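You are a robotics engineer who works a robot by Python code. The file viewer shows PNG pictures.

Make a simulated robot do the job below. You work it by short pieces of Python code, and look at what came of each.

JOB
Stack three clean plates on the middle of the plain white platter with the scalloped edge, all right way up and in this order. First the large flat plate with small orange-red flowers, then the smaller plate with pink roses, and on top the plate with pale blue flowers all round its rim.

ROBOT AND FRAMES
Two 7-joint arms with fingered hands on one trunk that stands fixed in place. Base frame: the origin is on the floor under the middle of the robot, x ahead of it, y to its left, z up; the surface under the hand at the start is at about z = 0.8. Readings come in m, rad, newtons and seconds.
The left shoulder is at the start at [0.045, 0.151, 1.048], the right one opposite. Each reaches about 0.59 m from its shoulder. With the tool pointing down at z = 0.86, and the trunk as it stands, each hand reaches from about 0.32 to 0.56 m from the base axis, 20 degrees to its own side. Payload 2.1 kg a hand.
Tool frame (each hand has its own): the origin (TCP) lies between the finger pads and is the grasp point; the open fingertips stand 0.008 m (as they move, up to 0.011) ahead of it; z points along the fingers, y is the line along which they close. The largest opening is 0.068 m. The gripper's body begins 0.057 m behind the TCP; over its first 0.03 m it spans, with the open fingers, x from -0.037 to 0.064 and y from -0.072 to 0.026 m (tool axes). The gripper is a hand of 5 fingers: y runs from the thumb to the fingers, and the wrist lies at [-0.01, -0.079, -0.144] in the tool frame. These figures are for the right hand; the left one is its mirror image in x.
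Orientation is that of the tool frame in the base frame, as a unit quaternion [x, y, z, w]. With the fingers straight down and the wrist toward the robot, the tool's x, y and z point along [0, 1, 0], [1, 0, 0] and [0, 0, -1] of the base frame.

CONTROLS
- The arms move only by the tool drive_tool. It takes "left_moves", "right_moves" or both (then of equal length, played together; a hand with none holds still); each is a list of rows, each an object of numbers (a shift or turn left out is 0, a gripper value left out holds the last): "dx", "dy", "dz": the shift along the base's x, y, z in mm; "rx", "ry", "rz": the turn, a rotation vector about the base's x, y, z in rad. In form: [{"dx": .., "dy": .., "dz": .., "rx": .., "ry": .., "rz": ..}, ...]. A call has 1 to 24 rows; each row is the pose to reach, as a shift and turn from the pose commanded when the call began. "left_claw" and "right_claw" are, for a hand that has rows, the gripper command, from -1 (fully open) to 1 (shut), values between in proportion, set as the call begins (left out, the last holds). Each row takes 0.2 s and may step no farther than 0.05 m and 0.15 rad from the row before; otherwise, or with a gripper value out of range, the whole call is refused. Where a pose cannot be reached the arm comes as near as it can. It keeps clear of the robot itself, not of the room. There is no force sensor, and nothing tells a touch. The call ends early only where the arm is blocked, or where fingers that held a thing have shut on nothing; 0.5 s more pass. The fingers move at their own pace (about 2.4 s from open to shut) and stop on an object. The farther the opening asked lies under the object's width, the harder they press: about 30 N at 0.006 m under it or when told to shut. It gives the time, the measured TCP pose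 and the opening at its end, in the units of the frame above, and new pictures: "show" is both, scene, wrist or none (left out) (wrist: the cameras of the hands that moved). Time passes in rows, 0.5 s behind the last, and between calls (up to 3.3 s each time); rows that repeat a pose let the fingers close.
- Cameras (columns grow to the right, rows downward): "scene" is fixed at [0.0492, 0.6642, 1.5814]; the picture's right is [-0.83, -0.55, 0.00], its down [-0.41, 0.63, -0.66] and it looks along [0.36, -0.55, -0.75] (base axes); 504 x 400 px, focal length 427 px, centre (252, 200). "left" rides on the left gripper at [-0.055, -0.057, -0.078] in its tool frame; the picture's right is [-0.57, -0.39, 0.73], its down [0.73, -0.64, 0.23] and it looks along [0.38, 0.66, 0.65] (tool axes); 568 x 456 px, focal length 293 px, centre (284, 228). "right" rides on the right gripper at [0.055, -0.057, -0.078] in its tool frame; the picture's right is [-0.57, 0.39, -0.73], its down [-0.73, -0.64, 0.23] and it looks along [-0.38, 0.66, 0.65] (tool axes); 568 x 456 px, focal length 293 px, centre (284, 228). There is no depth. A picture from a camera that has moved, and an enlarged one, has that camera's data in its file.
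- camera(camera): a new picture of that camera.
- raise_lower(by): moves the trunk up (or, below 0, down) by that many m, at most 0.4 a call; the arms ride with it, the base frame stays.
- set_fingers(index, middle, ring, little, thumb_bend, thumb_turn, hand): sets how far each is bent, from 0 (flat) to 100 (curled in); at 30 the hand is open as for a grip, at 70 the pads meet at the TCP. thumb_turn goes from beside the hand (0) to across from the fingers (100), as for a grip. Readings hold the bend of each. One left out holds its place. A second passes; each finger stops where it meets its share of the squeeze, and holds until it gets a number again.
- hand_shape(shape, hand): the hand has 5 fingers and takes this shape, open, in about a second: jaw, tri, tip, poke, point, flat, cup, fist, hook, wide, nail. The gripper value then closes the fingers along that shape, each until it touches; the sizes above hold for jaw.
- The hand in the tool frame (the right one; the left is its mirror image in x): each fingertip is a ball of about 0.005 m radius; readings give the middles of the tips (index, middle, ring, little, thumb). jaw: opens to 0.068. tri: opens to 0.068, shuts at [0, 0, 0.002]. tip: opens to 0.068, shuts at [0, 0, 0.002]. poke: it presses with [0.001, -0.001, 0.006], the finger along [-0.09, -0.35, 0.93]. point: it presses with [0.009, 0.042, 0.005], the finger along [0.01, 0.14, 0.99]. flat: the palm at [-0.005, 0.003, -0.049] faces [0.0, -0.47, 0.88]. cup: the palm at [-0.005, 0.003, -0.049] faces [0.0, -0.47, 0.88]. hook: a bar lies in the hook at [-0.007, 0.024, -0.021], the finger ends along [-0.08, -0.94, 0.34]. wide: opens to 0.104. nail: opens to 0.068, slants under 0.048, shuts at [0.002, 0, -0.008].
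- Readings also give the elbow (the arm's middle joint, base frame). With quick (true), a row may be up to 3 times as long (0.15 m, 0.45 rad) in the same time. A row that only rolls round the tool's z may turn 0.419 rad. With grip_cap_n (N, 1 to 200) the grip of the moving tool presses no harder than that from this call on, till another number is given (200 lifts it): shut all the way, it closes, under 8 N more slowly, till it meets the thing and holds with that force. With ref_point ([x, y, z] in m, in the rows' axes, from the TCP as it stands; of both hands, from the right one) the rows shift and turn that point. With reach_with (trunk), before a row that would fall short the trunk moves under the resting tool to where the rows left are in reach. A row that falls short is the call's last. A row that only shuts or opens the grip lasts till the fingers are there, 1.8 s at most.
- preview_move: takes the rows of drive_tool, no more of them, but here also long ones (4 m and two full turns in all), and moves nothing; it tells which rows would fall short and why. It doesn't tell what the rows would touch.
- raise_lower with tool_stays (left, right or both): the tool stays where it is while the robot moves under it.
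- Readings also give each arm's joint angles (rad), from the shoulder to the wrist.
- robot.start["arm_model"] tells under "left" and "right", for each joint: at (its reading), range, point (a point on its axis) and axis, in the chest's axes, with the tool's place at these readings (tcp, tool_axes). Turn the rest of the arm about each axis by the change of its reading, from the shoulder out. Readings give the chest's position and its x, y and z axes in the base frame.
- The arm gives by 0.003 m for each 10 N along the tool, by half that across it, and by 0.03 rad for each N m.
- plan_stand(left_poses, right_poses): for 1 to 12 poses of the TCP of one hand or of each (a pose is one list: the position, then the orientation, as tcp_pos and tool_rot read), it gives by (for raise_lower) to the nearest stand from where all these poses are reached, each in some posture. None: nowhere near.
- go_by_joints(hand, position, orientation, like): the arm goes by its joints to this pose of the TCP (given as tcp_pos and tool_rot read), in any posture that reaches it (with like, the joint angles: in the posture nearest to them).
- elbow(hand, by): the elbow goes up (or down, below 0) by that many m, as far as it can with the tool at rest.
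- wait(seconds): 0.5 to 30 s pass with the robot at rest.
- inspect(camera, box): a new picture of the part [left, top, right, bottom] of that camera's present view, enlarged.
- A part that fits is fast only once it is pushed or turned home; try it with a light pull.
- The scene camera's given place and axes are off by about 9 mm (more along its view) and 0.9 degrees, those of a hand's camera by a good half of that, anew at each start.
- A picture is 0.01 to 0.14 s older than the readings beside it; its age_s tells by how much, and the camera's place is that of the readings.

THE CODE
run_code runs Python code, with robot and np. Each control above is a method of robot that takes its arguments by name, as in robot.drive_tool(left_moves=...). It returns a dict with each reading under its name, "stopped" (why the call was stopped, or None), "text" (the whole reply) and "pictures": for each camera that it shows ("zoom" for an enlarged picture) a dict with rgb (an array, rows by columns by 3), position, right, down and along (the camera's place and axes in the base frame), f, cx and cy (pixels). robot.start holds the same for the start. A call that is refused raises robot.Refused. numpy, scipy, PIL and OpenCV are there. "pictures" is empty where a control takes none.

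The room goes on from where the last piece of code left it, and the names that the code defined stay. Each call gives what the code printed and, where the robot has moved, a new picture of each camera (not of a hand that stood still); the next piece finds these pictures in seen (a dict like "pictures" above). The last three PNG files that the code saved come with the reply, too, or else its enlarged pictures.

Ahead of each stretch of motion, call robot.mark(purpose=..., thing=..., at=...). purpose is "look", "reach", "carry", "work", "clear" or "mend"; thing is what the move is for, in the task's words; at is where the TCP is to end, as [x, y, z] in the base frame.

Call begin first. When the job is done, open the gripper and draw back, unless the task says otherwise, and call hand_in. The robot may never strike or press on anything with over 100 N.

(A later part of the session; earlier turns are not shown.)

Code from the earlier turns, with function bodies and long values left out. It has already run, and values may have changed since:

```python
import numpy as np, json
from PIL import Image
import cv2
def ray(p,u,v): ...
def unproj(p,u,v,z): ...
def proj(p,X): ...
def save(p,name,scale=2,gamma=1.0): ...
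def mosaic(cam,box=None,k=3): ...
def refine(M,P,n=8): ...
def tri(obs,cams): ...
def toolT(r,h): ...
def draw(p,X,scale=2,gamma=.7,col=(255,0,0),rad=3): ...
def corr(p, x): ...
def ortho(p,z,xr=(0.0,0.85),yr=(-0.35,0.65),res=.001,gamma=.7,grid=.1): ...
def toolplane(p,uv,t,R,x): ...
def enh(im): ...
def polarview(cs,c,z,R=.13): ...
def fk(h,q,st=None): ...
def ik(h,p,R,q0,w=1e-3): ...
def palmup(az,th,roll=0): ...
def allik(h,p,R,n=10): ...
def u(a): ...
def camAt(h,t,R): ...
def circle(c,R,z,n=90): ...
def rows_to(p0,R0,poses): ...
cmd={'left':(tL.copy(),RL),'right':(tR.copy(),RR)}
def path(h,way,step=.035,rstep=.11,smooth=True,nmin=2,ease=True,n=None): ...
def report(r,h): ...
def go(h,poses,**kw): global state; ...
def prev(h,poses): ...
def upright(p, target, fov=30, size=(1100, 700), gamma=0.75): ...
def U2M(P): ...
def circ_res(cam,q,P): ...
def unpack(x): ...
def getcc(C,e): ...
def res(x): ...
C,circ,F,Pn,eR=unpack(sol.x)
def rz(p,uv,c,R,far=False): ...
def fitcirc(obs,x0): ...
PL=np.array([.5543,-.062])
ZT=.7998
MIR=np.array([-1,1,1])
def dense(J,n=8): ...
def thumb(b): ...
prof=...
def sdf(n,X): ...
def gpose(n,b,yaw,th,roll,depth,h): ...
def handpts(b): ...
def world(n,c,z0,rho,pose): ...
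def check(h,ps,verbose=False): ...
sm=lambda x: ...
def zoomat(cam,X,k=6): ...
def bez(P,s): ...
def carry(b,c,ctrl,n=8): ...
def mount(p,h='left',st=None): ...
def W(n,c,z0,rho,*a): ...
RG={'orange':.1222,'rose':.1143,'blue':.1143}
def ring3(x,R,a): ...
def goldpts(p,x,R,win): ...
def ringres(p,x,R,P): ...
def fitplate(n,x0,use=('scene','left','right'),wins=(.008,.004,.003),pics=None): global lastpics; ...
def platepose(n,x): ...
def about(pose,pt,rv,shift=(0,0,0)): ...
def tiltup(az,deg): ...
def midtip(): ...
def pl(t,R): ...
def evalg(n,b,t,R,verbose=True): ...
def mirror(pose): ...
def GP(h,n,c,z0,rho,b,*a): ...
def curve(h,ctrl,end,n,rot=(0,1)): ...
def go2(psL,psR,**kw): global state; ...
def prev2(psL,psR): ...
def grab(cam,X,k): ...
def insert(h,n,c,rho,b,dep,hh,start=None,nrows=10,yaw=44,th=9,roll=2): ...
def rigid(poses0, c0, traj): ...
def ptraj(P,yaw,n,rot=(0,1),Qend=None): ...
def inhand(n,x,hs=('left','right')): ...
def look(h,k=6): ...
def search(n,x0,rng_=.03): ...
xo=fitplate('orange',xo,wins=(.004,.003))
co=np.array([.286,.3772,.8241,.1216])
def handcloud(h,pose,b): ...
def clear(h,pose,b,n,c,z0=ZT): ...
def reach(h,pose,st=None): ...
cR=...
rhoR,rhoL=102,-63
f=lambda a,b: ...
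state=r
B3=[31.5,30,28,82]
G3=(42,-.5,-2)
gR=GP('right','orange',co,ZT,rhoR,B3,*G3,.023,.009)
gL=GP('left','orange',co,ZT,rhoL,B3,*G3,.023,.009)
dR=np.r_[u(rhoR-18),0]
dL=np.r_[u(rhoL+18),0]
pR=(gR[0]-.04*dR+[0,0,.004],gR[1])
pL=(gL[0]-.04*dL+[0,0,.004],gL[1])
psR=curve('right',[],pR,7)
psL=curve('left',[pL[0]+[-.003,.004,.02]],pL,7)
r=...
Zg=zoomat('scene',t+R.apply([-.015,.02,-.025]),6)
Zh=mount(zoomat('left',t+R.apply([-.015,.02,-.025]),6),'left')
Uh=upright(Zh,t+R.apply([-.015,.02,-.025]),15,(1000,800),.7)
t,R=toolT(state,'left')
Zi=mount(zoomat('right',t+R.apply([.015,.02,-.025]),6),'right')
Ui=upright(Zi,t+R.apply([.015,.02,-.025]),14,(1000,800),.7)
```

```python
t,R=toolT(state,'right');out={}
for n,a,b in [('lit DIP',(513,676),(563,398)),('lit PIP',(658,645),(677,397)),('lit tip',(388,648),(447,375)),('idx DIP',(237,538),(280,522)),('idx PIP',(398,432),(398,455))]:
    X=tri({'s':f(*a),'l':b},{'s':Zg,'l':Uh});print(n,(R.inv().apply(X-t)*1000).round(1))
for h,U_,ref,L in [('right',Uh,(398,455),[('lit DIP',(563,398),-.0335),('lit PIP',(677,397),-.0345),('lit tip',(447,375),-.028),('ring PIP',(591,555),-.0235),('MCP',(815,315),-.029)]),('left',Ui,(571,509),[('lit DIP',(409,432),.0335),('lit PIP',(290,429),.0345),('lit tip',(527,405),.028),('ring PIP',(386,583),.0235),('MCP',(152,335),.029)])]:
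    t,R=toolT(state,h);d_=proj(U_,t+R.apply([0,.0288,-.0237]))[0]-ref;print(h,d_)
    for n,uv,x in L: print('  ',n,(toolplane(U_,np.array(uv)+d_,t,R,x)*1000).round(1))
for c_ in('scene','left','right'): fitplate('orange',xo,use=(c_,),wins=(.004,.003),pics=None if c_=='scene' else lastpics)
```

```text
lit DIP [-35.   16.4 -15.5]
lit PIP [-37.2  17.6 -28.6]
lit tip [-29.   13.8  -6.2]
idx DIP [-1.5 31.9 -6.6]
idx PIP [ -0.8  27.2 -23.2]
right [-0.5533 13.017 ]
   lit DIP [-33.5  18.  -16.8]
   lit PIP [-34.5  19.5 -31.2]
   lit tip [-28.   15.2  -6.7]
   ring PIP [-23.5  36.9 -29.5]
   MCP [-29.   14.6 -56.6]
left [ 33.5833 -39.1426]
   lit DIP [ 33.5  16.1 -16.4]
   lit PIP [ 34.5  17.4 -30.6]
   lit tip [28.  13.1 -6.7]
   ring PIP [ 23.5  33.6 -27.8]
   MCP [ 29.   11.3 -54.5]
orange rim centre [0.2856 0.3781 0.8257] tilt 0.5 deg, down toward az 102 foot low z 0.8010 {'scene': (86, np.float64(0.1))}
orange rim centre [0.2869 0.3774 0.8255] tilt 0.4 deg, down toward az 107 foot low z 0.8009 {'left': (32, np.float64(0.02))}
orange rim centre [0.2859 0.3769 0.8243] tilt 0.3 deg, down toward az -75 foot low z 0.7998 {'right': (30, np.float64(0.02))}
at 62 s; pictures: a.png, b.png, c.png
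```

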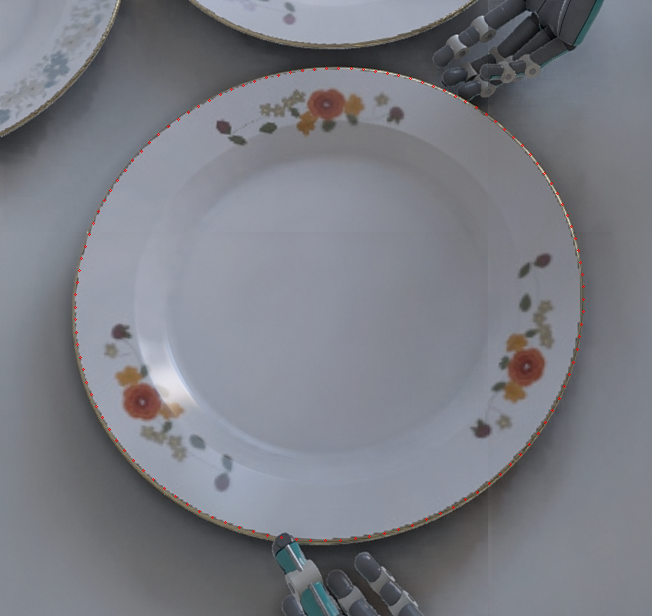

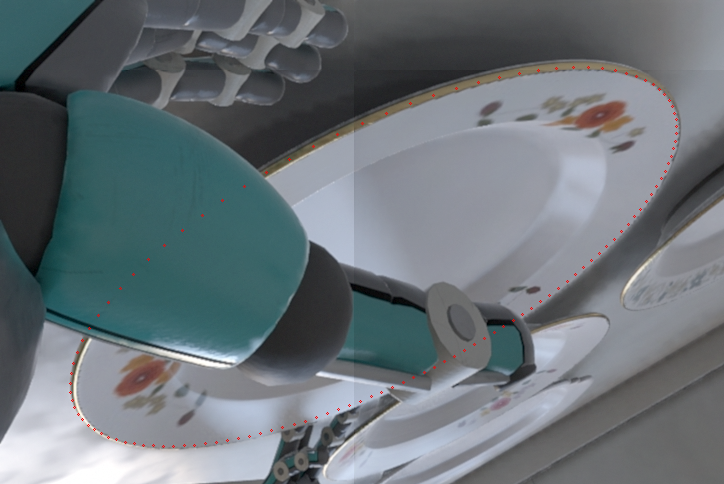

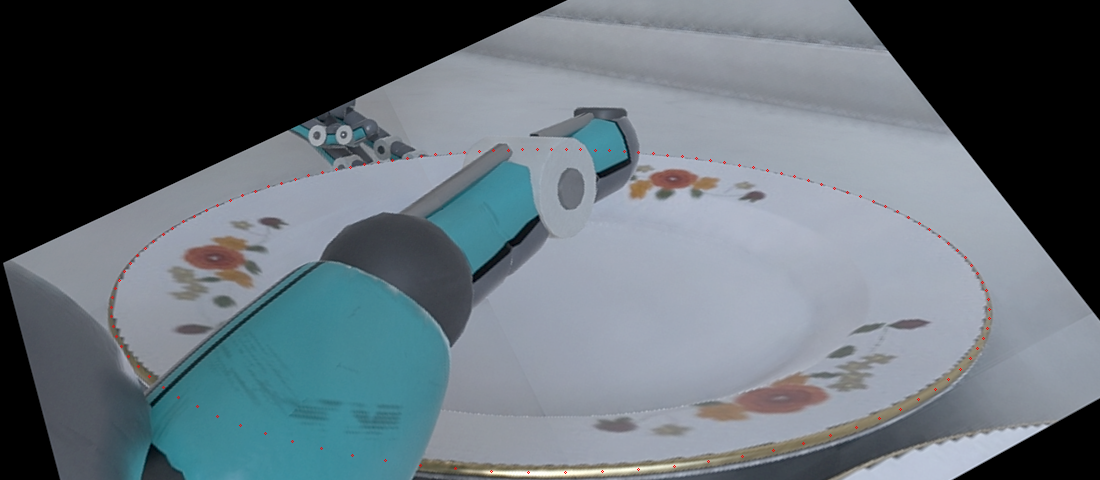

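```python
LITC=np.array([(-29,14.5,-55),(-31,19,-30.5),(-29.5,17.5,-16.7),(-28,14.5,-7.5)],float)
G3=(42,0,-5)
evalg('orange',B3,*gpose('orange',B3,*G3,.0225,.009))
cmd['left']=(cmd['left'][0]+[.0002,.0008,.0002],cmd['left'][1])
co=np.array([.2862,.3773,.8241,.1216])
gR=GP('right','orange',co,ZT,rhoR,B3,*G3,.0225,.009);gL=GP('left','orange',co,ZT,rhoL,B3,*G3,.0225,.009)
psR=path('right',[(gR[0]-.018*dR+[0,0,.0012],gR[1]),gR],n=10);psL=path('left',[(gL[0]-.018*dL+[0,0,.0012],gL[1]),gL],n=10)
print([round(clear('right',P_,B3,'orange',co)*1000,1) for P_ in psR])
r=go2(psL,psR)
xo=fitplate('orange',xo,wins=(.006,.003));inhand('orange',xo)
if np.linalg.norm(xo[:2]-co[:2])<.003 and not r['stopped']:
    robot.mark(purpose='carry',thing='large flat plate with small orange-red flowers',at=cR[-1][0].tolist())
    sh=np.array([-.001,.001,.012])
    r=go2(path('left',[(gL[0]+sh,gL[1])],n=5),path('right',[(gR[0]+sh,gR[1])],n=5))
    xo=fitplate('orange',xo+[0,0,.009,-.01,.04],wins=(.012,.006,.003));inhand('orange',xo)
```

```text
{'table': [5.2, 1.1, 3.4], 'plate': [0.3, 0.2, -1.1, 2.3], 'tipgap': [1.3, 0.2, -1.1], 'tipdepth': [14.2, 22.9, 27.5], 'thumb_b': 92.2, 'thumbdepth': 0.3, 'u': [16.8, 25.3, 30.5], 'v': [7.8, -0.1, -10.3]}
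[np.float64(8.0), np.float64(6.0), np.float64(4.7), np.float64(3.8), np.float64(2.9), np.float64(1.9), np.float64(0.9), np.float64(-0.0), np.float64(-0.8), np.float64(-1.6)]
t 64.1 stopped None tcp [0.2427 0.4766 0.8472] err mm [ 0.7  0.  -0.1] rot err [0.002 0.002 0.002]
 q [2.241, 1.937, -2.402, 0.986, -0.56, 1.145, -1.609] elbow [0.003, 0.3574, 0.997] chest [0.0282, 0.0032, 1.0499]
 bend [32.0, 31.0, 28.0, 60.0, 36.0, 98.0] w 0.057 tips [[-3.9, 38.5, 2.2], [6.6, 38.5, 1.9], [17.5, 41.1, -0.3], [26.7, 14.7, -7.5], [-0.6, -33.9, 1.4]]
t 64.1 stopped None tcp [0.3133 0.2727 0.8472] err mm [-1.1  0.3 -0.1] rot err [-0.003 -0.006  0.001]
 q [1.086, -0.335, -1.531, 1.225, -2.684, 0.775, 0.744] elbow [0.2086, -0.0562, 0.9395] chest [0.0282, 0.0032, 1.0499]
 bend [31.0, 30.0, 29.0, 60.0, 36.0, 98.0] w 0.0578 tips [[3.9, 37.9, 1.8], [-7.2, 39.4, 2.4], [-17.3, 41.2, -0.8], [-27.6, 14.1, -8.3], [0.1, -34.3, 2.2]]
orange rim centre [0.2859 0.3775 0.8244] tilt 0.1 deg, down toward az -176 foot low z 0.8001 {'scene': (80, np.float64(0.29)), 'left': (21, np.float64(0.08)), 'right': (23, np.float64(0.33))}
left depth [15.1 22.2 27.6 25.5 12.6] gap [ 3.   0.1 -0.3 11.2 52.1] u [ 5.2 12.7 19.4] v [ -1.7  -9.  -18.1]
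right depth [14.6 22.7 26.5 24.5 13.3] gap [ 2.7  1.   0.5 11.3 52.5] u [ 4.  12.5 17.7] v [ -1.8  -9.1 -18.5]
t 65.7 stopped None tcp [0.2415 0.478  0.8574] err mm [ 0.5  0.4 -1.9] rot err [ 0.006 -0.001  0.002]
 q [2.168, 1.951, -2.29, 1.03, -0.592, 1.154, -1.566] elbow [-0.0054, 0.3606, 1.0056] chest [0.0291, 0.0041, 1.0503]
 bend [31.0, 30.0, 28.0, 59.0, 36.0, 98.0] w 0.0569 tips [[-3.9, 38.5, 2.2], [8.5, 37.9, 2.2], [20.0, 41.8, -0.4], [29.8, 15.1, -8.4], [-0.6, -33.9, 1.4]]
t 65.7 stopped None tcp [0.3141 0.2737 0.8586] err mm [ 0.7  0.3 -0.7] rot err [ 0.    -0.005 -0.   ]
 q [1.171, -0.333, -1.573, 1.26, -2.639, 0.787, 0.819] elbow [0.217, -0.0543, 0.9511] chest [0.0291, 0.0041, 1.0503]
 bend [28.0, 30.0, 27.0, 61.0, 36.0, 98.0] w 0.0587 tips [[5.2, 40.0, 0.8], [-7.0, 39.5, 2.0], [-19.2, 41.5, -1.0], [-27.6, 14.1, -8.3], [0.1, -34.3, 2.2]]
orange rim centre [0.2877 0.3786 0.8304] tilt 4.7 deg, down toward az 27 foot low z 0.8001 {'scene': (78, np.float64(0.34)), 'left': (23, np.float64(0.24)), 'right': (22, np.float64(0.22))}
left depth [13.5 22.  27.1 23.8 11.5] gap [-1.  -4.2 -2.2 12.4 56.3] u [ 4.8 13.3 19.5] v [  4.5  -4.6 -14.6]
right depth [13.6 22.8 28.  23.9 12.4] gap [ 1.7 -1.9 -2.2 12.6 55.7] u [ 4.  13.2 19.5] v [  4.3  -3.8 -14.7]
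at 66 s; pictures: scene, right, left, a.png, b.png, c.png
```

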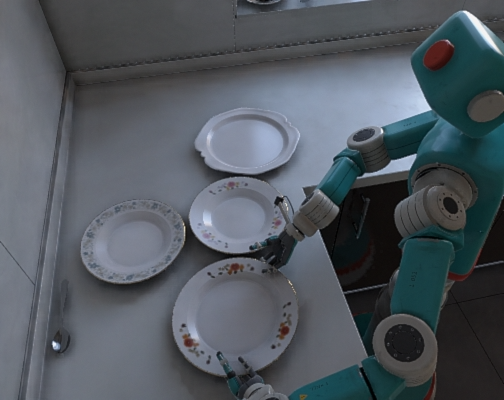

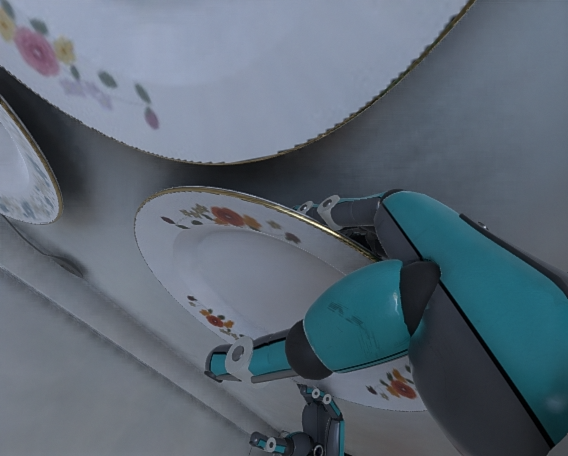

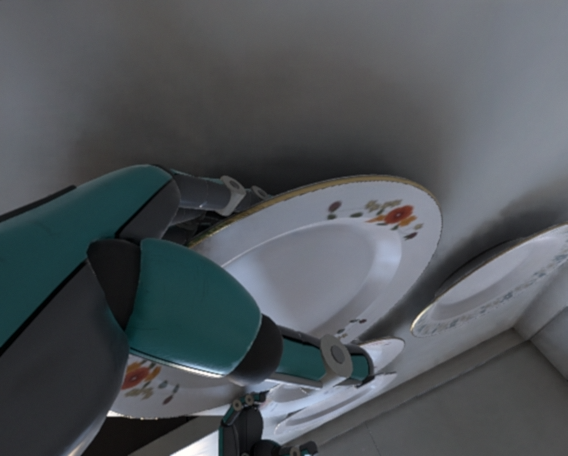

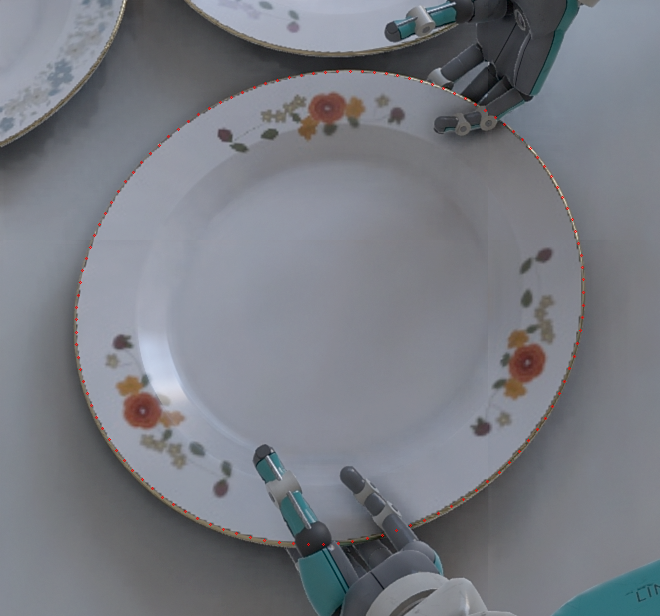

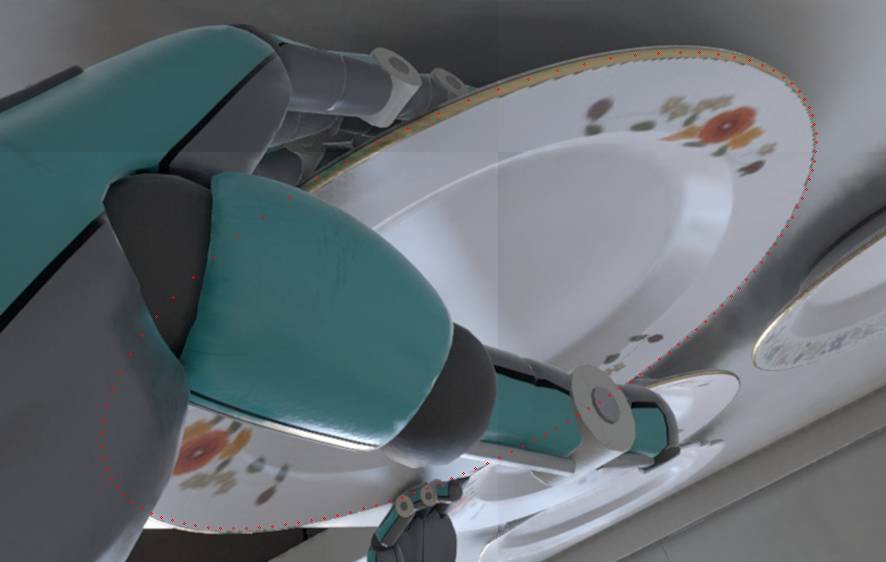

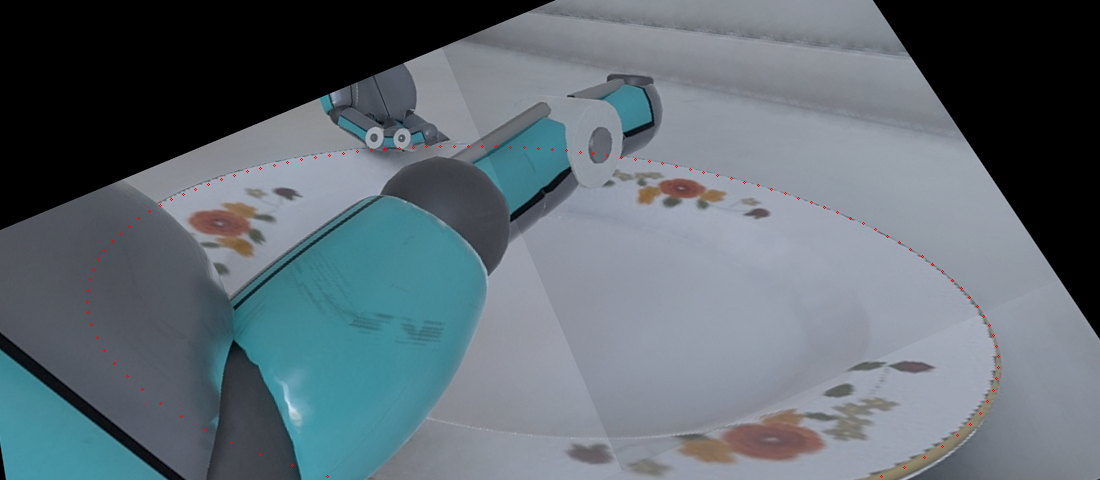

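```python
def cross(fov=16,n=None,x=None):
    ims=[]
    for h,o,s in(('left','right',1),('right','left',-1)):
        t,R=toolT(state,h);X=t+R.apply([s*.015,.025,-.02])
        Z=mount(zoomat(o,X,6),o);ims.append(upright(Z,X,fov,(900,560),.7)['rgb'])
    Image.fromarray(np.vstack(ims)).save('x.png')
    ims=[]
    for h in('left','right'):
        t,R=toolT(state,h);X=t+R.apply([0,.033,-.015])
        Z=mount(zoomat(h,X,3),h);ims.append(upright(Z,X,36,(900,560),.6)['rgb'])
    Image.fromarray(np.vstack(ims)).save('y.png')
cross()
```

```text
at 66 s; pictures: x.png, y.png
```

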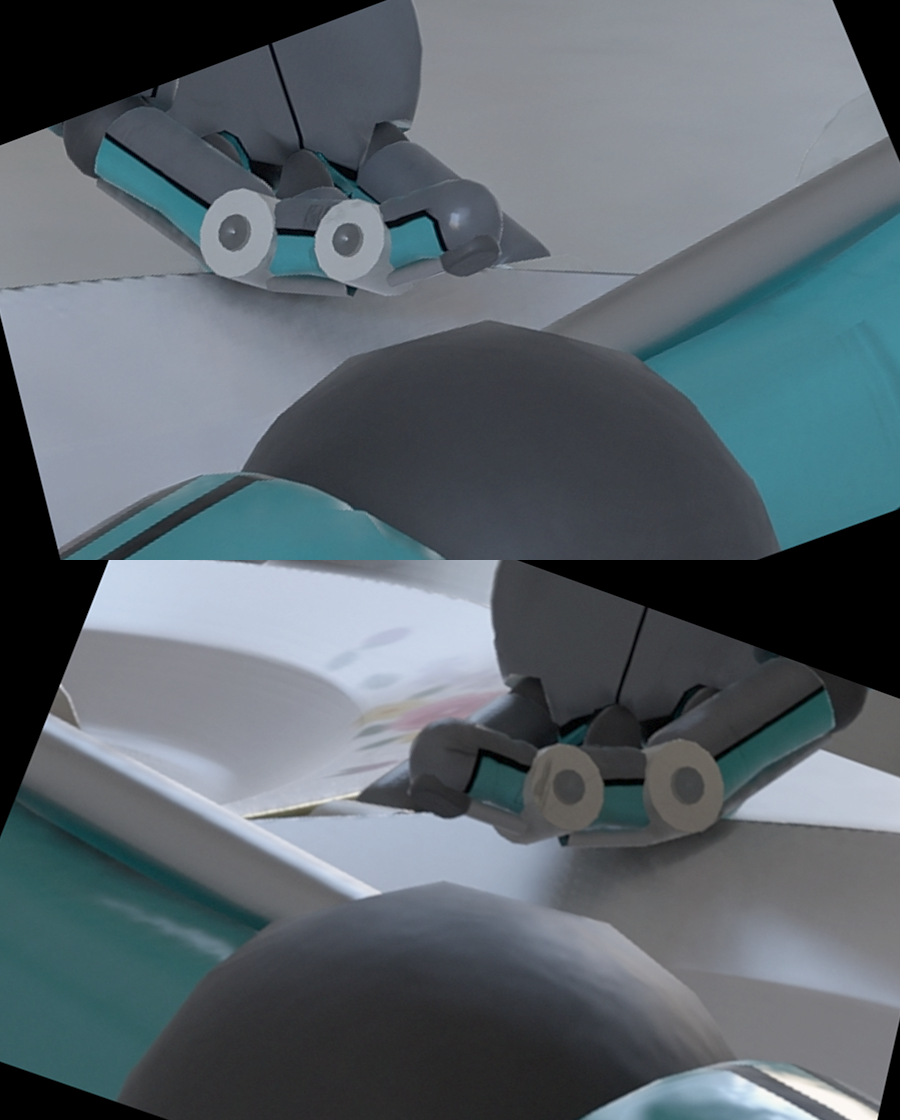

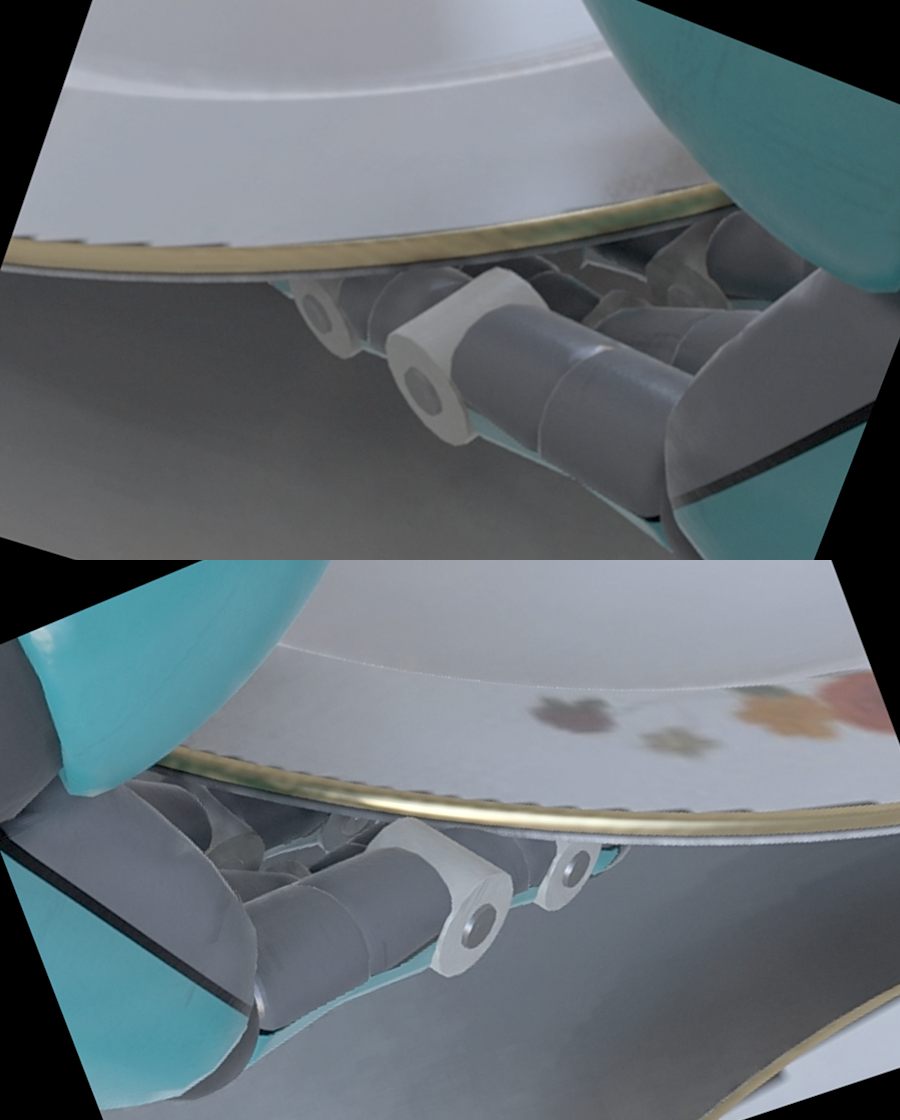

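```python
def tipw(h,i=1): return cmd[h][0]+cmd[h][1].apply(state[h+'_fingertips'][i])
def mid(): return (tipw('left')+tipw('right'))/2
def fwd():
    d=tipw('left')-tipw('right');return np.degrees(np.arctan2(d[1],d[0]))-90
def both(rv,shift,n):
    m=mid();return [path(h,[about(cmd[h],m,rv,shift)],n=n) for h in('left','right')]
pp=both(tiltup(fwd(),6),[0,0,.009],6)
if prev2(*pp):
    r=go2(*pp)
    xo=fitplate('orange',[xo[0]-.001,xo[1],.8395,-.01,.02],wins=(.012,.006,.003));inhand('orange',xo);cross()
```

```text
every row is in reach
t 67.4 stopped None tcp [0.238  0.4768 0.8691] err mm [0.7 0.6 0.3] rot err [-0.005  0.001  0.003]
 q [2.176, 2.021, -2.239, 1.079, -0.583, 1.141, -1.628] elbow [-0.0158, 0.3559, 0.9979] chest [0.0291, 0.004, 1.0503]
 bend [31.0, 32.0, 30.0, 60.0, 36.0, 98.0] w 0.0565 tips [[-3.0, 37.3, 1.7], [6.1, 36.6, 1.4], [18.3, 39.5, -0.1], [27.6, 14.0, -7.1], [0.2, -35.0, 1.7]]
t 67.4 stopped None tcp [0.3108 0.2726 0.8692] err mm [1.2 0.6 0.5] rot err [-0.003  0.004 -0.005]
 q [1.143, -0.312, -1.58, 1.333, -2.801, 0.808, 0.88] elbow [0.218, -0.0591, 0.9439] chest [0.0291, 0.004, 1.0503]
 bend [29.0, 29.0, 29.0, 53.0, 36.0, 98.0] w 0.0587 tips [[4.6, 38.7, 0.9], [-6.8, 39.2, 4.0], [-15.6, 40.1, -0.7], [-29.9, 20.2, -6.8], [0.1, -34.3, 2.2]]
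orange rim centre [0.2858 0.3795 0.8441] tilt 1.5 deg, down toward az -160 foot low z 0.8180 {'scene': (75, np.float64(0.35)), 'left': (24, np.float64(0.2)), 'right': (22, np.float64(0.46))}
left depth [15.7 21.6 28.2 25.3 12.7] gap [-0.8 -3.5 -3.3 12.5 55.6] u [ 5.7 11.7 19.2] v [  3.2  -3.6 -13.5]
right depth [12.4 22.6 24.7 25.9 11.7] gap [ 1.4 -1.6 -1.4  6.9 55. ] u [ 3.4 13.6 16.5] v [  3.1  -2.9 -12.4]
at 68 s; pictures: scene, right, left, c.png, x.png, y.png
```

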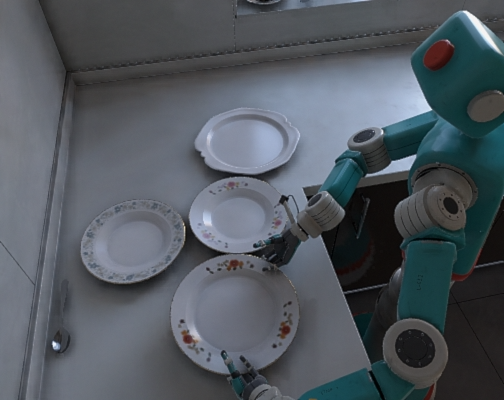

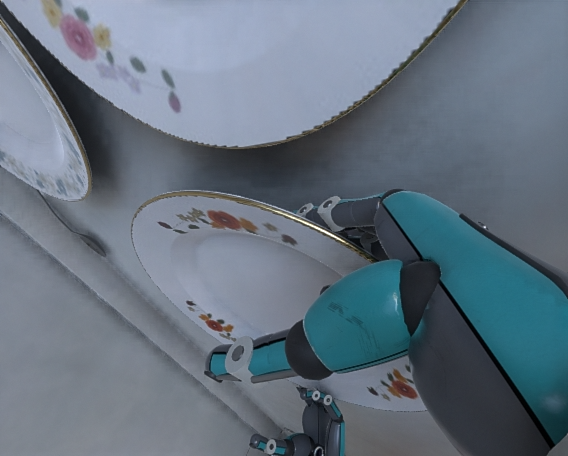

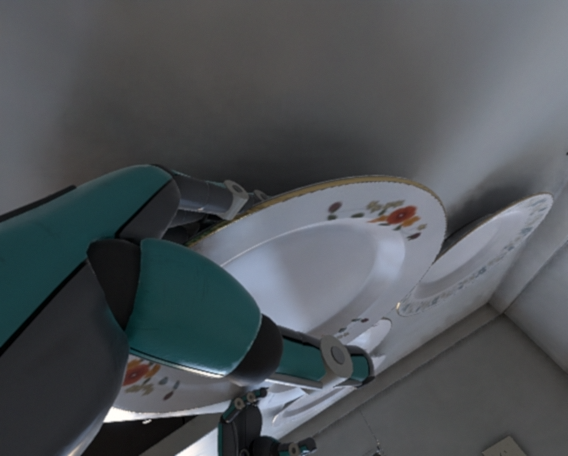

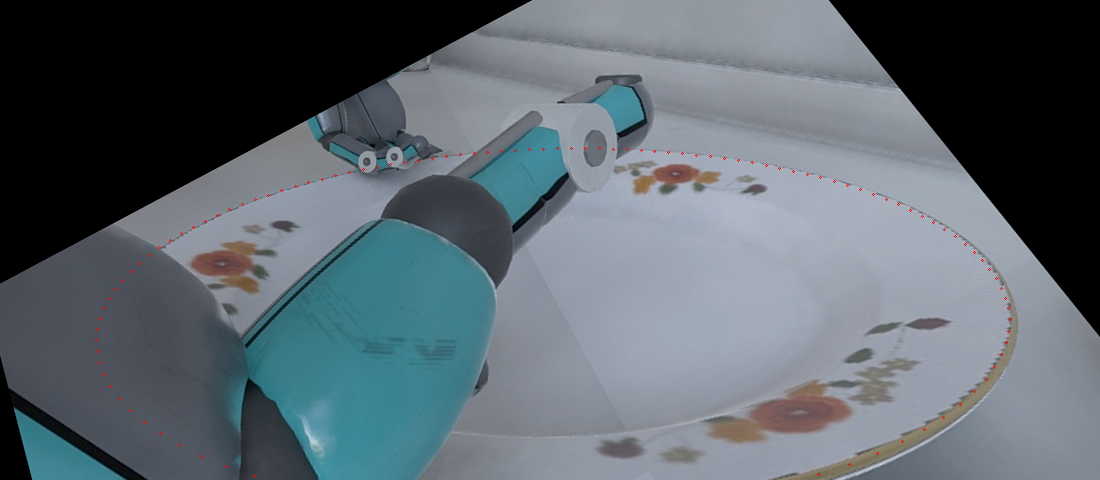

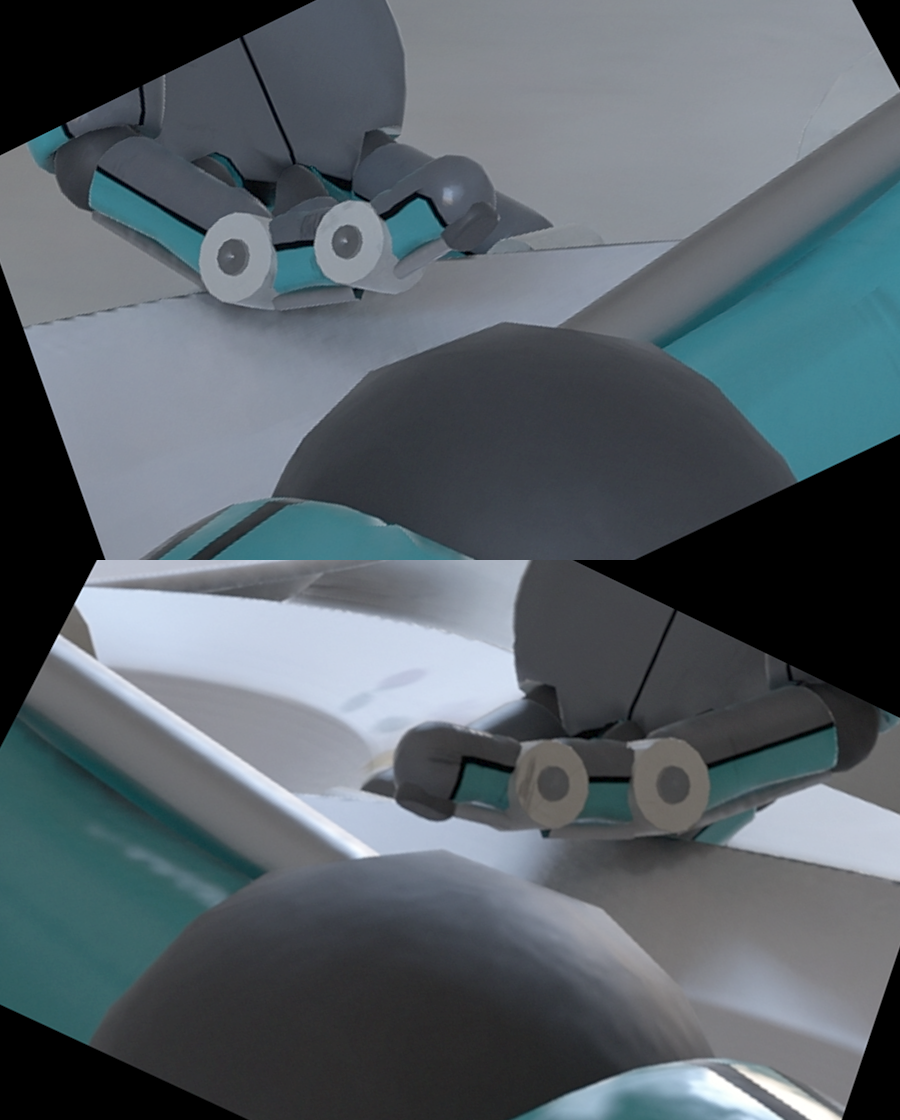

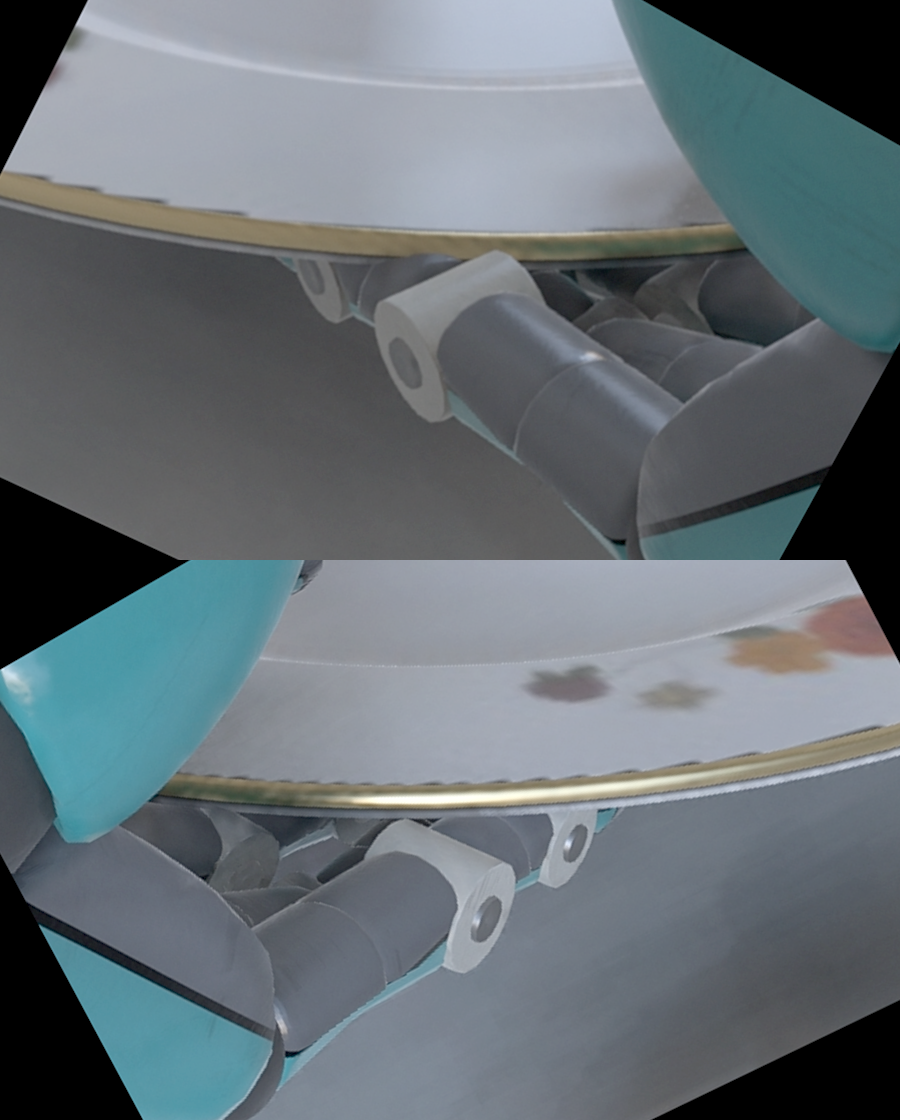

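```python
def depths(n,x):
    tp,Rp=platepose(n,x);out=[]
    for h in('left','right'):
        t,R=toolT(state,h);T=Rp.inv().apply(t+R.apply(np.array([-.007,.039,.003])*(MIR if h=='left' else 1))-tp);out.append(T)
    m=(out[0]+out[1])/2
    d=[(RG[n]-np.hypot(*T[:2]))*1000 for T in out]+[np.hypot(*m[:2])*1000];print('  mid-tip depth L,R, chord offset',np.round(d,1));return d
depths('orange',xo)
pp=both([0,0,0],[.002,-.003,.018],5)
r=go2(*pp)
xo=fitplate('orange',xo+[.002,-.003,.018,0,0],wins=(.008,.005,.003));d_=depths('orange',xo)
if min(d_[:2])>18 and d_[2]<18 and np.hypot(*xo[3:])<.07 and not r['stopped']:
    c0=xo[:3].copy();dy=-1.5-fwd()
    tr=ptraj([c0,[.36,.335,.885],[.5,.17,.875],np.r_[PL,.860]],dy,24)
    cL,cR=rigid([cmd['left'],cmd['right']],c0,tr);check('left',cL)
    print(min(clear(h,P_,B3,'rose',circ['rose']) for h,cs in(('left',cL),('right',cR)) for P_ in cs))
    if prev2(cL,cR):
        r=go2(cL,cR)
        xo=fitplate('orange',np.r_[PL,.860,tr[-1][1].apply(np.r_[xo[3:],0])[:2]],wins=(.012,.006,.003));depths('orange',xo);inhand('orange',xo);cross()
```

```text
mid-tip depth L,R, chord offset [23.6 22.  13.3]
t 69.3 stopped None tcp [0.2396 0.4734 0.8853] err mm [ 0.3  0.2 -1.5] rot err [-0.003 -0.001  0.006]
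 q [2.093, 2.039, -2.117, 1.162, -0.616, 1.129, -1.557] elbow [-0.0225, 0.3546, 1.0046] chest [0.0291, 0.0039, 1.0503]
 bend [31.0, 27.0, 28.0, 63.0, 36.0, 98.0] w 0.0563 tips [[-3.9, 36.8, 2.2], [4.6, 42.7, 0.2], [18.5, 40.6, 0.0], [26.8, 11.9, -6.7], [0.2, -35.0, 1.7]]
t 69.3 stopped None tcp [0.3127 0.2697 0.8845] err mm [ 1.1  0.7 -2.2] rot err [-0.004  0.003 -0.004]
 q [1.187, -0.3, -1.548, 1.386, -2.754, 0.855, 0.864] elbow [0.2194, -0.0629, 0.9532] chest [0.0291, 0.0039, 1.0503]
 bend [32.0, 28.0, 28.0, 61.0, 36.0, 98.0] w 0.0563 tips [[4.3, 36.6, 2.9], [-8.8, 41.0, 0.8], [-18.3, 41.4, -0.2], [-25.7, 13.0, -6.5], [0.1, -34.3, 2.2]]
orange rim centre [0.2893 0.3765 0.8563] tilt 2.2 deg, down toward az -1 foot low z 0.8292 {'scene': (70, np.float64(0.42)), 'left': (23, np.float64(0.34)), 'right': (22, np.float64(0.76))}
  mid-tip depth L,R, chord offset [23.3 22.4 14.2]
max step [0.0284 0.0187]
0.018361790772158507
every row is in reach
t 75.0 stopped None tcp [0.544  0.0436 0.8895] err mm [ 3.  -2.5 -1. ] rot err [-0.002  0.003 -0.003]
 q [1.728, 0.424, -2.129, 1.107, -0.44, 0.157, -0.876] elbow [0.2559, 0.2196, 1.0423] chest [0.0322, 0.0, 1.0498]
 bend [31.0, 31.0, 28.0, 63.0, 36.0, 98.0] w 0.0574 tips [[-4.0, 38.3, 2.5], [10.2, 39.1, 0.4], [18.4, 40.8, -1.2], [26.8, 11.9, -6.7], [0.2, -35.0, 1.7]]
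t 75.0 stopped None tcp [ 0.5403 -0.1733  0.8884] err mm [ 2.4 -2.8 -2. ] rot err [-0.006  0.004 -0.001]
 q [1.3, 0.738, -1.241, 0.984, -1.126, 0.651, -0.869] elbow [0.2138, -0.2802, 0.9875] chest [0.0322, 0.0, 1.0498]
 bend [32.0, 30.0, 28.0, 60.0, 36.0, 98.0] w 0.0565 tips [[14.8, 35.1, 1.7], [-8.3, 38.0, 2.3], [-19.4, 39.8, -0.9], [-26.0, 14.3, -6.9], [0.1, -34.3, 2.2]]
orange rim centre [ 0.5556 -0.063   0.862 ] tilt 2.6 deg, down toward az -16 foot low z 0.8344 {'scene': (35, np.float64(0.17)), 'left': (19, np.float64(0.06)), 'right': (23, np.float64(0.06))}
  mid-tip depth L,R, chord offset [25.  20.2 13.7]
left depth [17.  25.1 28.8 25.5 12.8] gap [-1.  -2.4 -2.3 13.6 56. ] u [ 7.3 15.  19.3] v [  9.2  -2.9 -10. ]
right depth [ 3.6 20.5 24.8 21.3 10.5] gap [-1.8 -3.4 -2.4 11.1 56.4] u [-3.1 12.7 17.7] v [ 16.3  -0.5 -10.8]
at 75 s; pictures: scene, right, left, c.png, x.png, y.png
```

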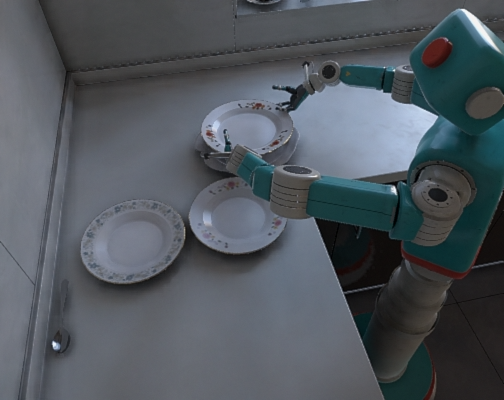

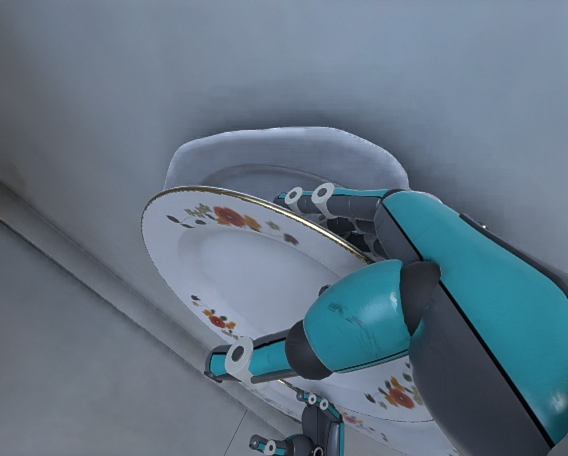

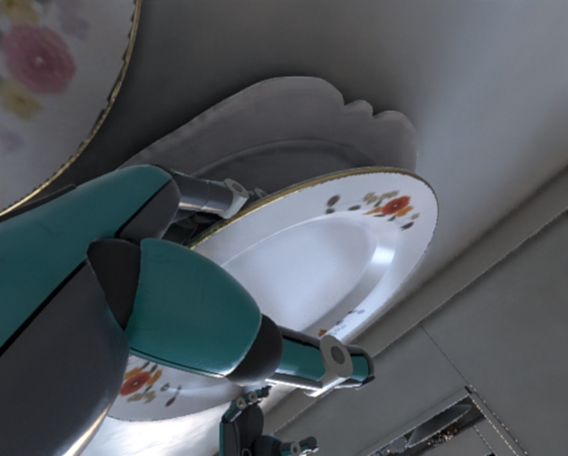

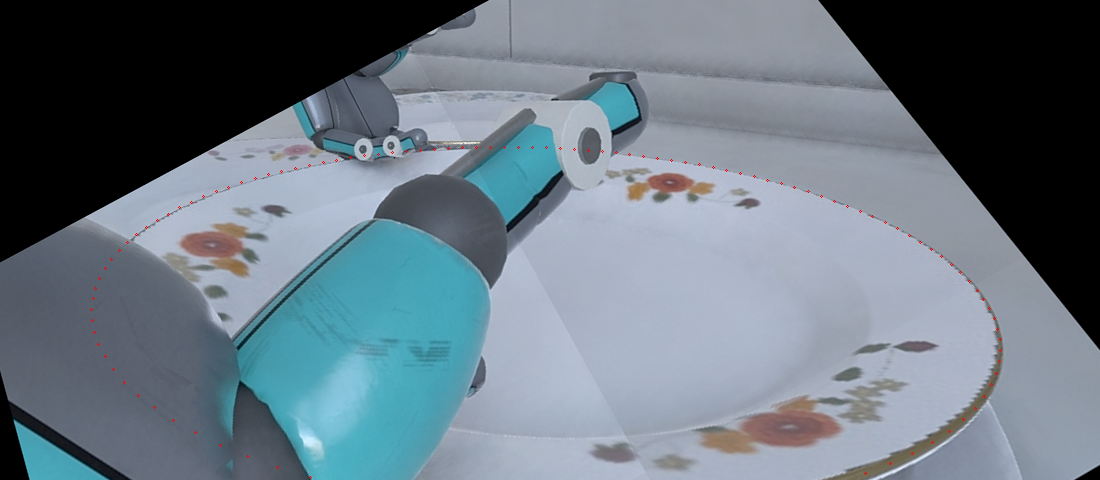

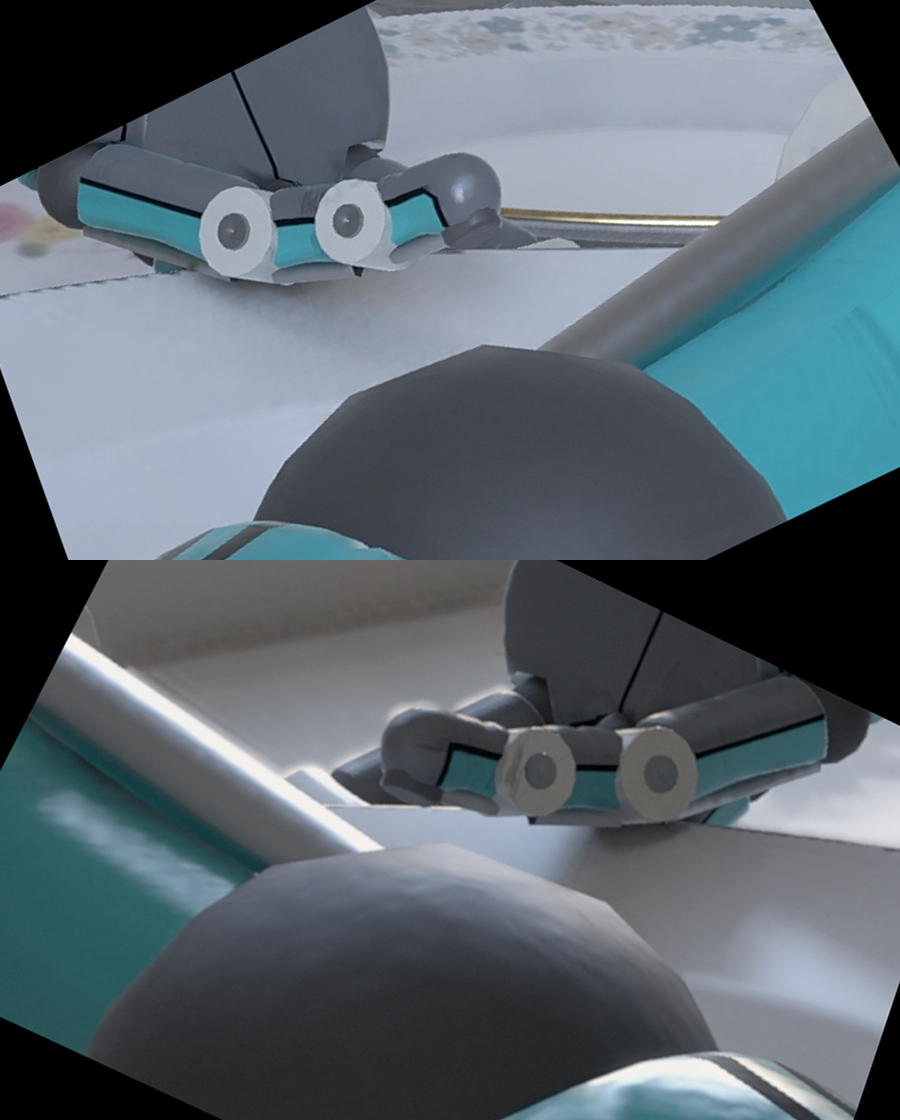

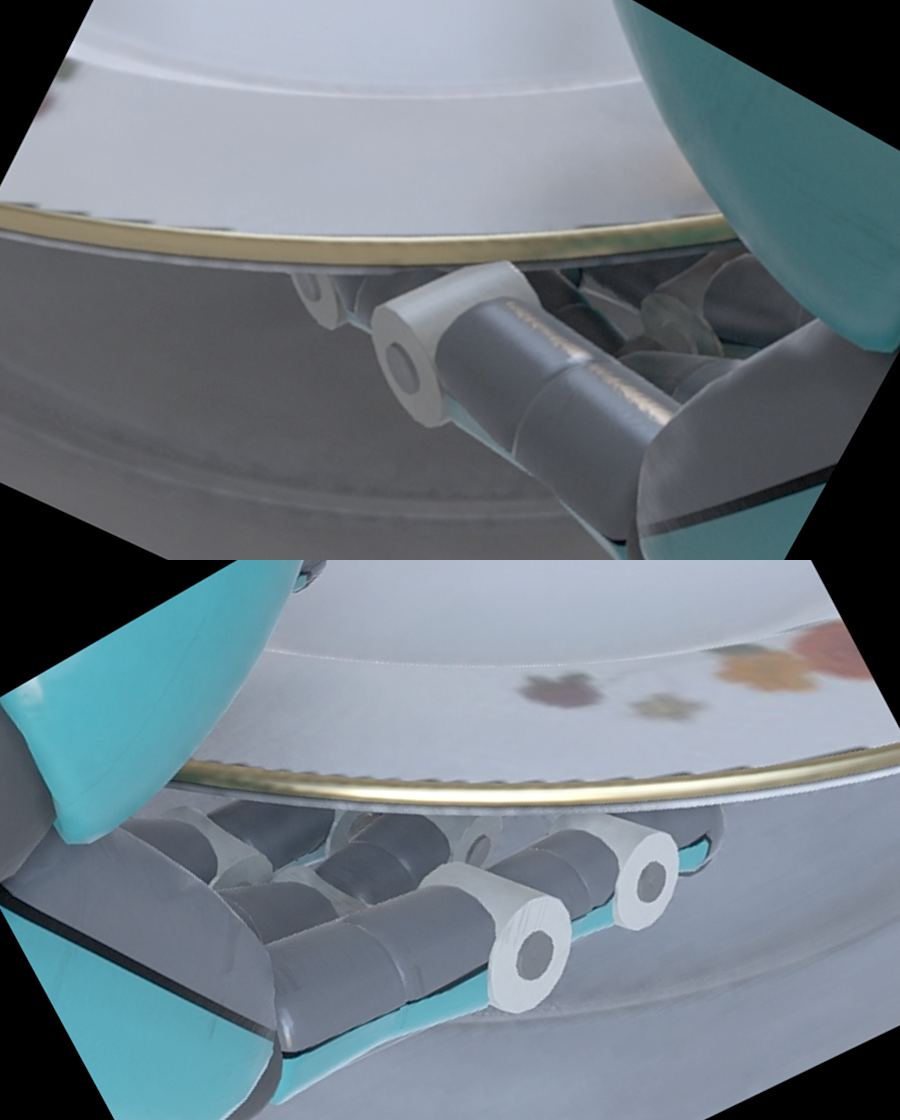

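```python
for h in cmd: cmd[h]=(cmd[h][0]+[.0027,-.0025,-.0013],cmd[h][1])
prof['platter']=np.array([(0,0),(.098,0),(.147,.018),(.147,.0225),(.136,.0222),(.112,.0167),(.098,.0073),(0,.0073)])
def tipw(h,i=1): return cmd[h][0]+cmd[h][1].apply(handpts(B3)[i,3]*(1 if h=='left' else MIR))
def lowest(h,pose,lower,margin=.0007):
    # shift in z that leaves this clearance over the things below
    zs=np.arange(.05,-.06,-.00025)
    for z in zs:
        if min(clear(h,(pose[0]+[0,0,z],pose[1]),B3,*L) for L in lower)<margin: return z+.00025
    return zs[-1]
def liftof(h,pose,n,c,zseat):
    J=handpts(B3)[:3]*(1 if h=='left' else MIR);X=pose[0]+pose[1].apply(np.vstack([dense(j,12) for j in J]))
    X=X[np.hypot(*(X[:,:2]-c[:2]).T)<RG[n]+.002]
    if not len(X): return 0
    for z in np.arange(.03,-.001,-.0005):
        if sdf(n,X-np.r_[c[:2],zseat+z]).min()<.004: return z
    return 0
lower=[('platter',PL,ZT),('rose',circ['rose'],ZT)];zseat=ZT+.0073
def heading(R): z=R.apply([0,0,1]);return np.degrees(np.arctan2(z[1],z[0]))
def outpose(h,pose,s,dth,side=15,margin=.0007):
    m=pose[0]+pose[1].apply(handpts(B3)[1,3]*(1 if h=='left' else MIR));az=heading(pose[1])
    P_=about(pose,m,tiltup(az,-dth),np.r_[-s*u(az+(side if h=='right' else -side)),0])
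    z=max(lowest(h,P_,lower,margin),-.006);return (P_[0]+[0,0,z],P_[1])
for pitch in (6,10,13):
    m=mid();P2={h:about(cmd[h],m,tiltup(fwd(),-pitch),np.r_[PL-xo[:2],0]) for h in cmd}
    dz={h:lowest(h,P2[h],lower) for h in cmd};P2={h:(P2[h][0]+[0,0,dz[h]],P2[h][1]) for h in cmd}
    print(pitch,dz,[liftof(h,P2[h],'orange',PL,zseat) for h in cmd],[reach(h,P2[h]) for h in cmd])
    if pitch==10:
      for h in('right','left'):
        for s in (.008,.016,.024,.032,.04):
            print(h,s,[(dth,round((o[0]+o[1].apply(handpts(B3)[1,3]))[2],4),round(liftof(h,o,'orange',PL,zseat)*1000,1),round(reach(h,o),3)) for dth in(0,5,10,15) for o in [outpose(h,P2[h],s,dth)]])
```

```text
6 {'left': np.float64(-0.023750000000000063), 'right': np.float64(-0.022750000000000062)} [np.float64(0.011499999999999982), np.float64(0.010499999999999982)] [np.float64(0.3999216360008276), np.float64(0.4069756134605202)]
10 {'left': np.float64(-0.025250000000000064), 'right': np.float64(-0.024250000000000063)} [np.float64(0.010999999999999982), np.float64(0.00949999999999998)] [np.float64(0.40704349983373356), np.float64(0.4139125256531243)]
right 0.008 [(0, np.float64(0.8259), np.float64(9.0), np.float64(0.411)), (5, np.float64(0.8234), np.float64(7.0), np.float64(0.416)), (10, np.float64(0.8225), np.float64(8.5), np.float64(0.421)), (15, np.float64(0.8215), np.float64(10.0), np.float64(0.428))]
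right 0.016 [(0, np.float64(0.8272), np.float64(8.0), np.float64(0.408)), (5, np.float64(0.8252), np.float64(6.5), np.float64(0.413)), (10, np.float64(0.8242), np.float64(6.0), np.float64(0.418)), (15, np.float64(0.8233), np.float64(6.5), np.float64(0.425))]
right 0.024 [(0, np.float64(0.8282), np.float64(6.5), np.float64(0.406)), (5, np.float64(0.8269), np.float64(6.0), np.float64(0.41)), (10, np.float64(0.826), np.float64(5.0), np.float64(0.415)), (15, np.float64(0.825), np.float64(4.5), np.float64(0.422))]
right 0.032 [(0, np.float64(0.8287), 0, np.float64(0.404)), (5, np.float64(0.8277), 0, np.float64(0.407)), (10, np.float64(0.8267), 0, np.float64(0.412)), (15, np.float64(0.826), 0, np.float64(0.419))]
right 0.04 [(0, np.float64(0.8289), 0, np.float64(0.401)), (5, np.float64(0.8277), 0, np.float64(0.405)), (10, np.float64(0.827), 0, np.float64(0.41)), (15, np.float64(0.8265), 0, np.float64(0.416))]
left 0.008 [(0, np.float64(0.8269), np.float64(9.0), np.float64(0.402)), (5, np.float64(0.8244), np.float64(7.5), np.float64(0.409)), (10, np.float64(0.8234), np.float64(9.5), np.float64(0.417)), (15, np.float64(0.8224), np.float64(11.5), np.float64(0.426))]
left 0.016 [(0, np.float64(0.8284), np.float64(8.5), np.float64(0.398)), (5, np.float64(0.8261), np.float64(6.5), np.float64(0.404)), (10, np.float64(0.8251), np.float64(7.0), np.float64(0.412)), (15, np.float64(0.8241), np.float64(8.0), np.float64(0.421))]
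left 0.024 [(0, np.float64(0.8296), np.float64(7.5), np.float64(0.393)), (5, np.float64(0.8279), np.float64(6.0), np.float64(0.399)), (10, np.float64(0.8269), np.float64(5.0), np.float64(0.407)), (15, np.float64(0.8259), np.float64(5.0), np.float64(0.416))]
left 0.032 [(0, np.float64(0.8306), np.float64(6.0), np.float64(0.389)), (5, np.float64(0.8294), np.float64(5.0), np.float64(0.395)), (10, np.float64(0.8284), np.float64(4.5), np.float64(0.402)), (15, np.float64(0.8274), np.float64(3.5), np.float64(0.411))]
left 0.04 [(0, np.float64(0.8336), 0, np.float64(0.384)), (5, np.float64(0.8314), 0, np.float64(0.39)), (10, np.float64(0.8291), 0, np.float64(0.398)), (15, np.float64(0.8281), 0, np.float64(0.407))]
13 {'left': np.float64(-0.026500000000000065), 'right': np.float64(-0.025500000000000064)} [np.float64(0.011499999999999982), np.float64(0.00949999999999998)] [np.float64(0.4129090423763838), np.float64(0.4196341444304204)]
at 75 s; pictures: none, as the robot has not moved
```

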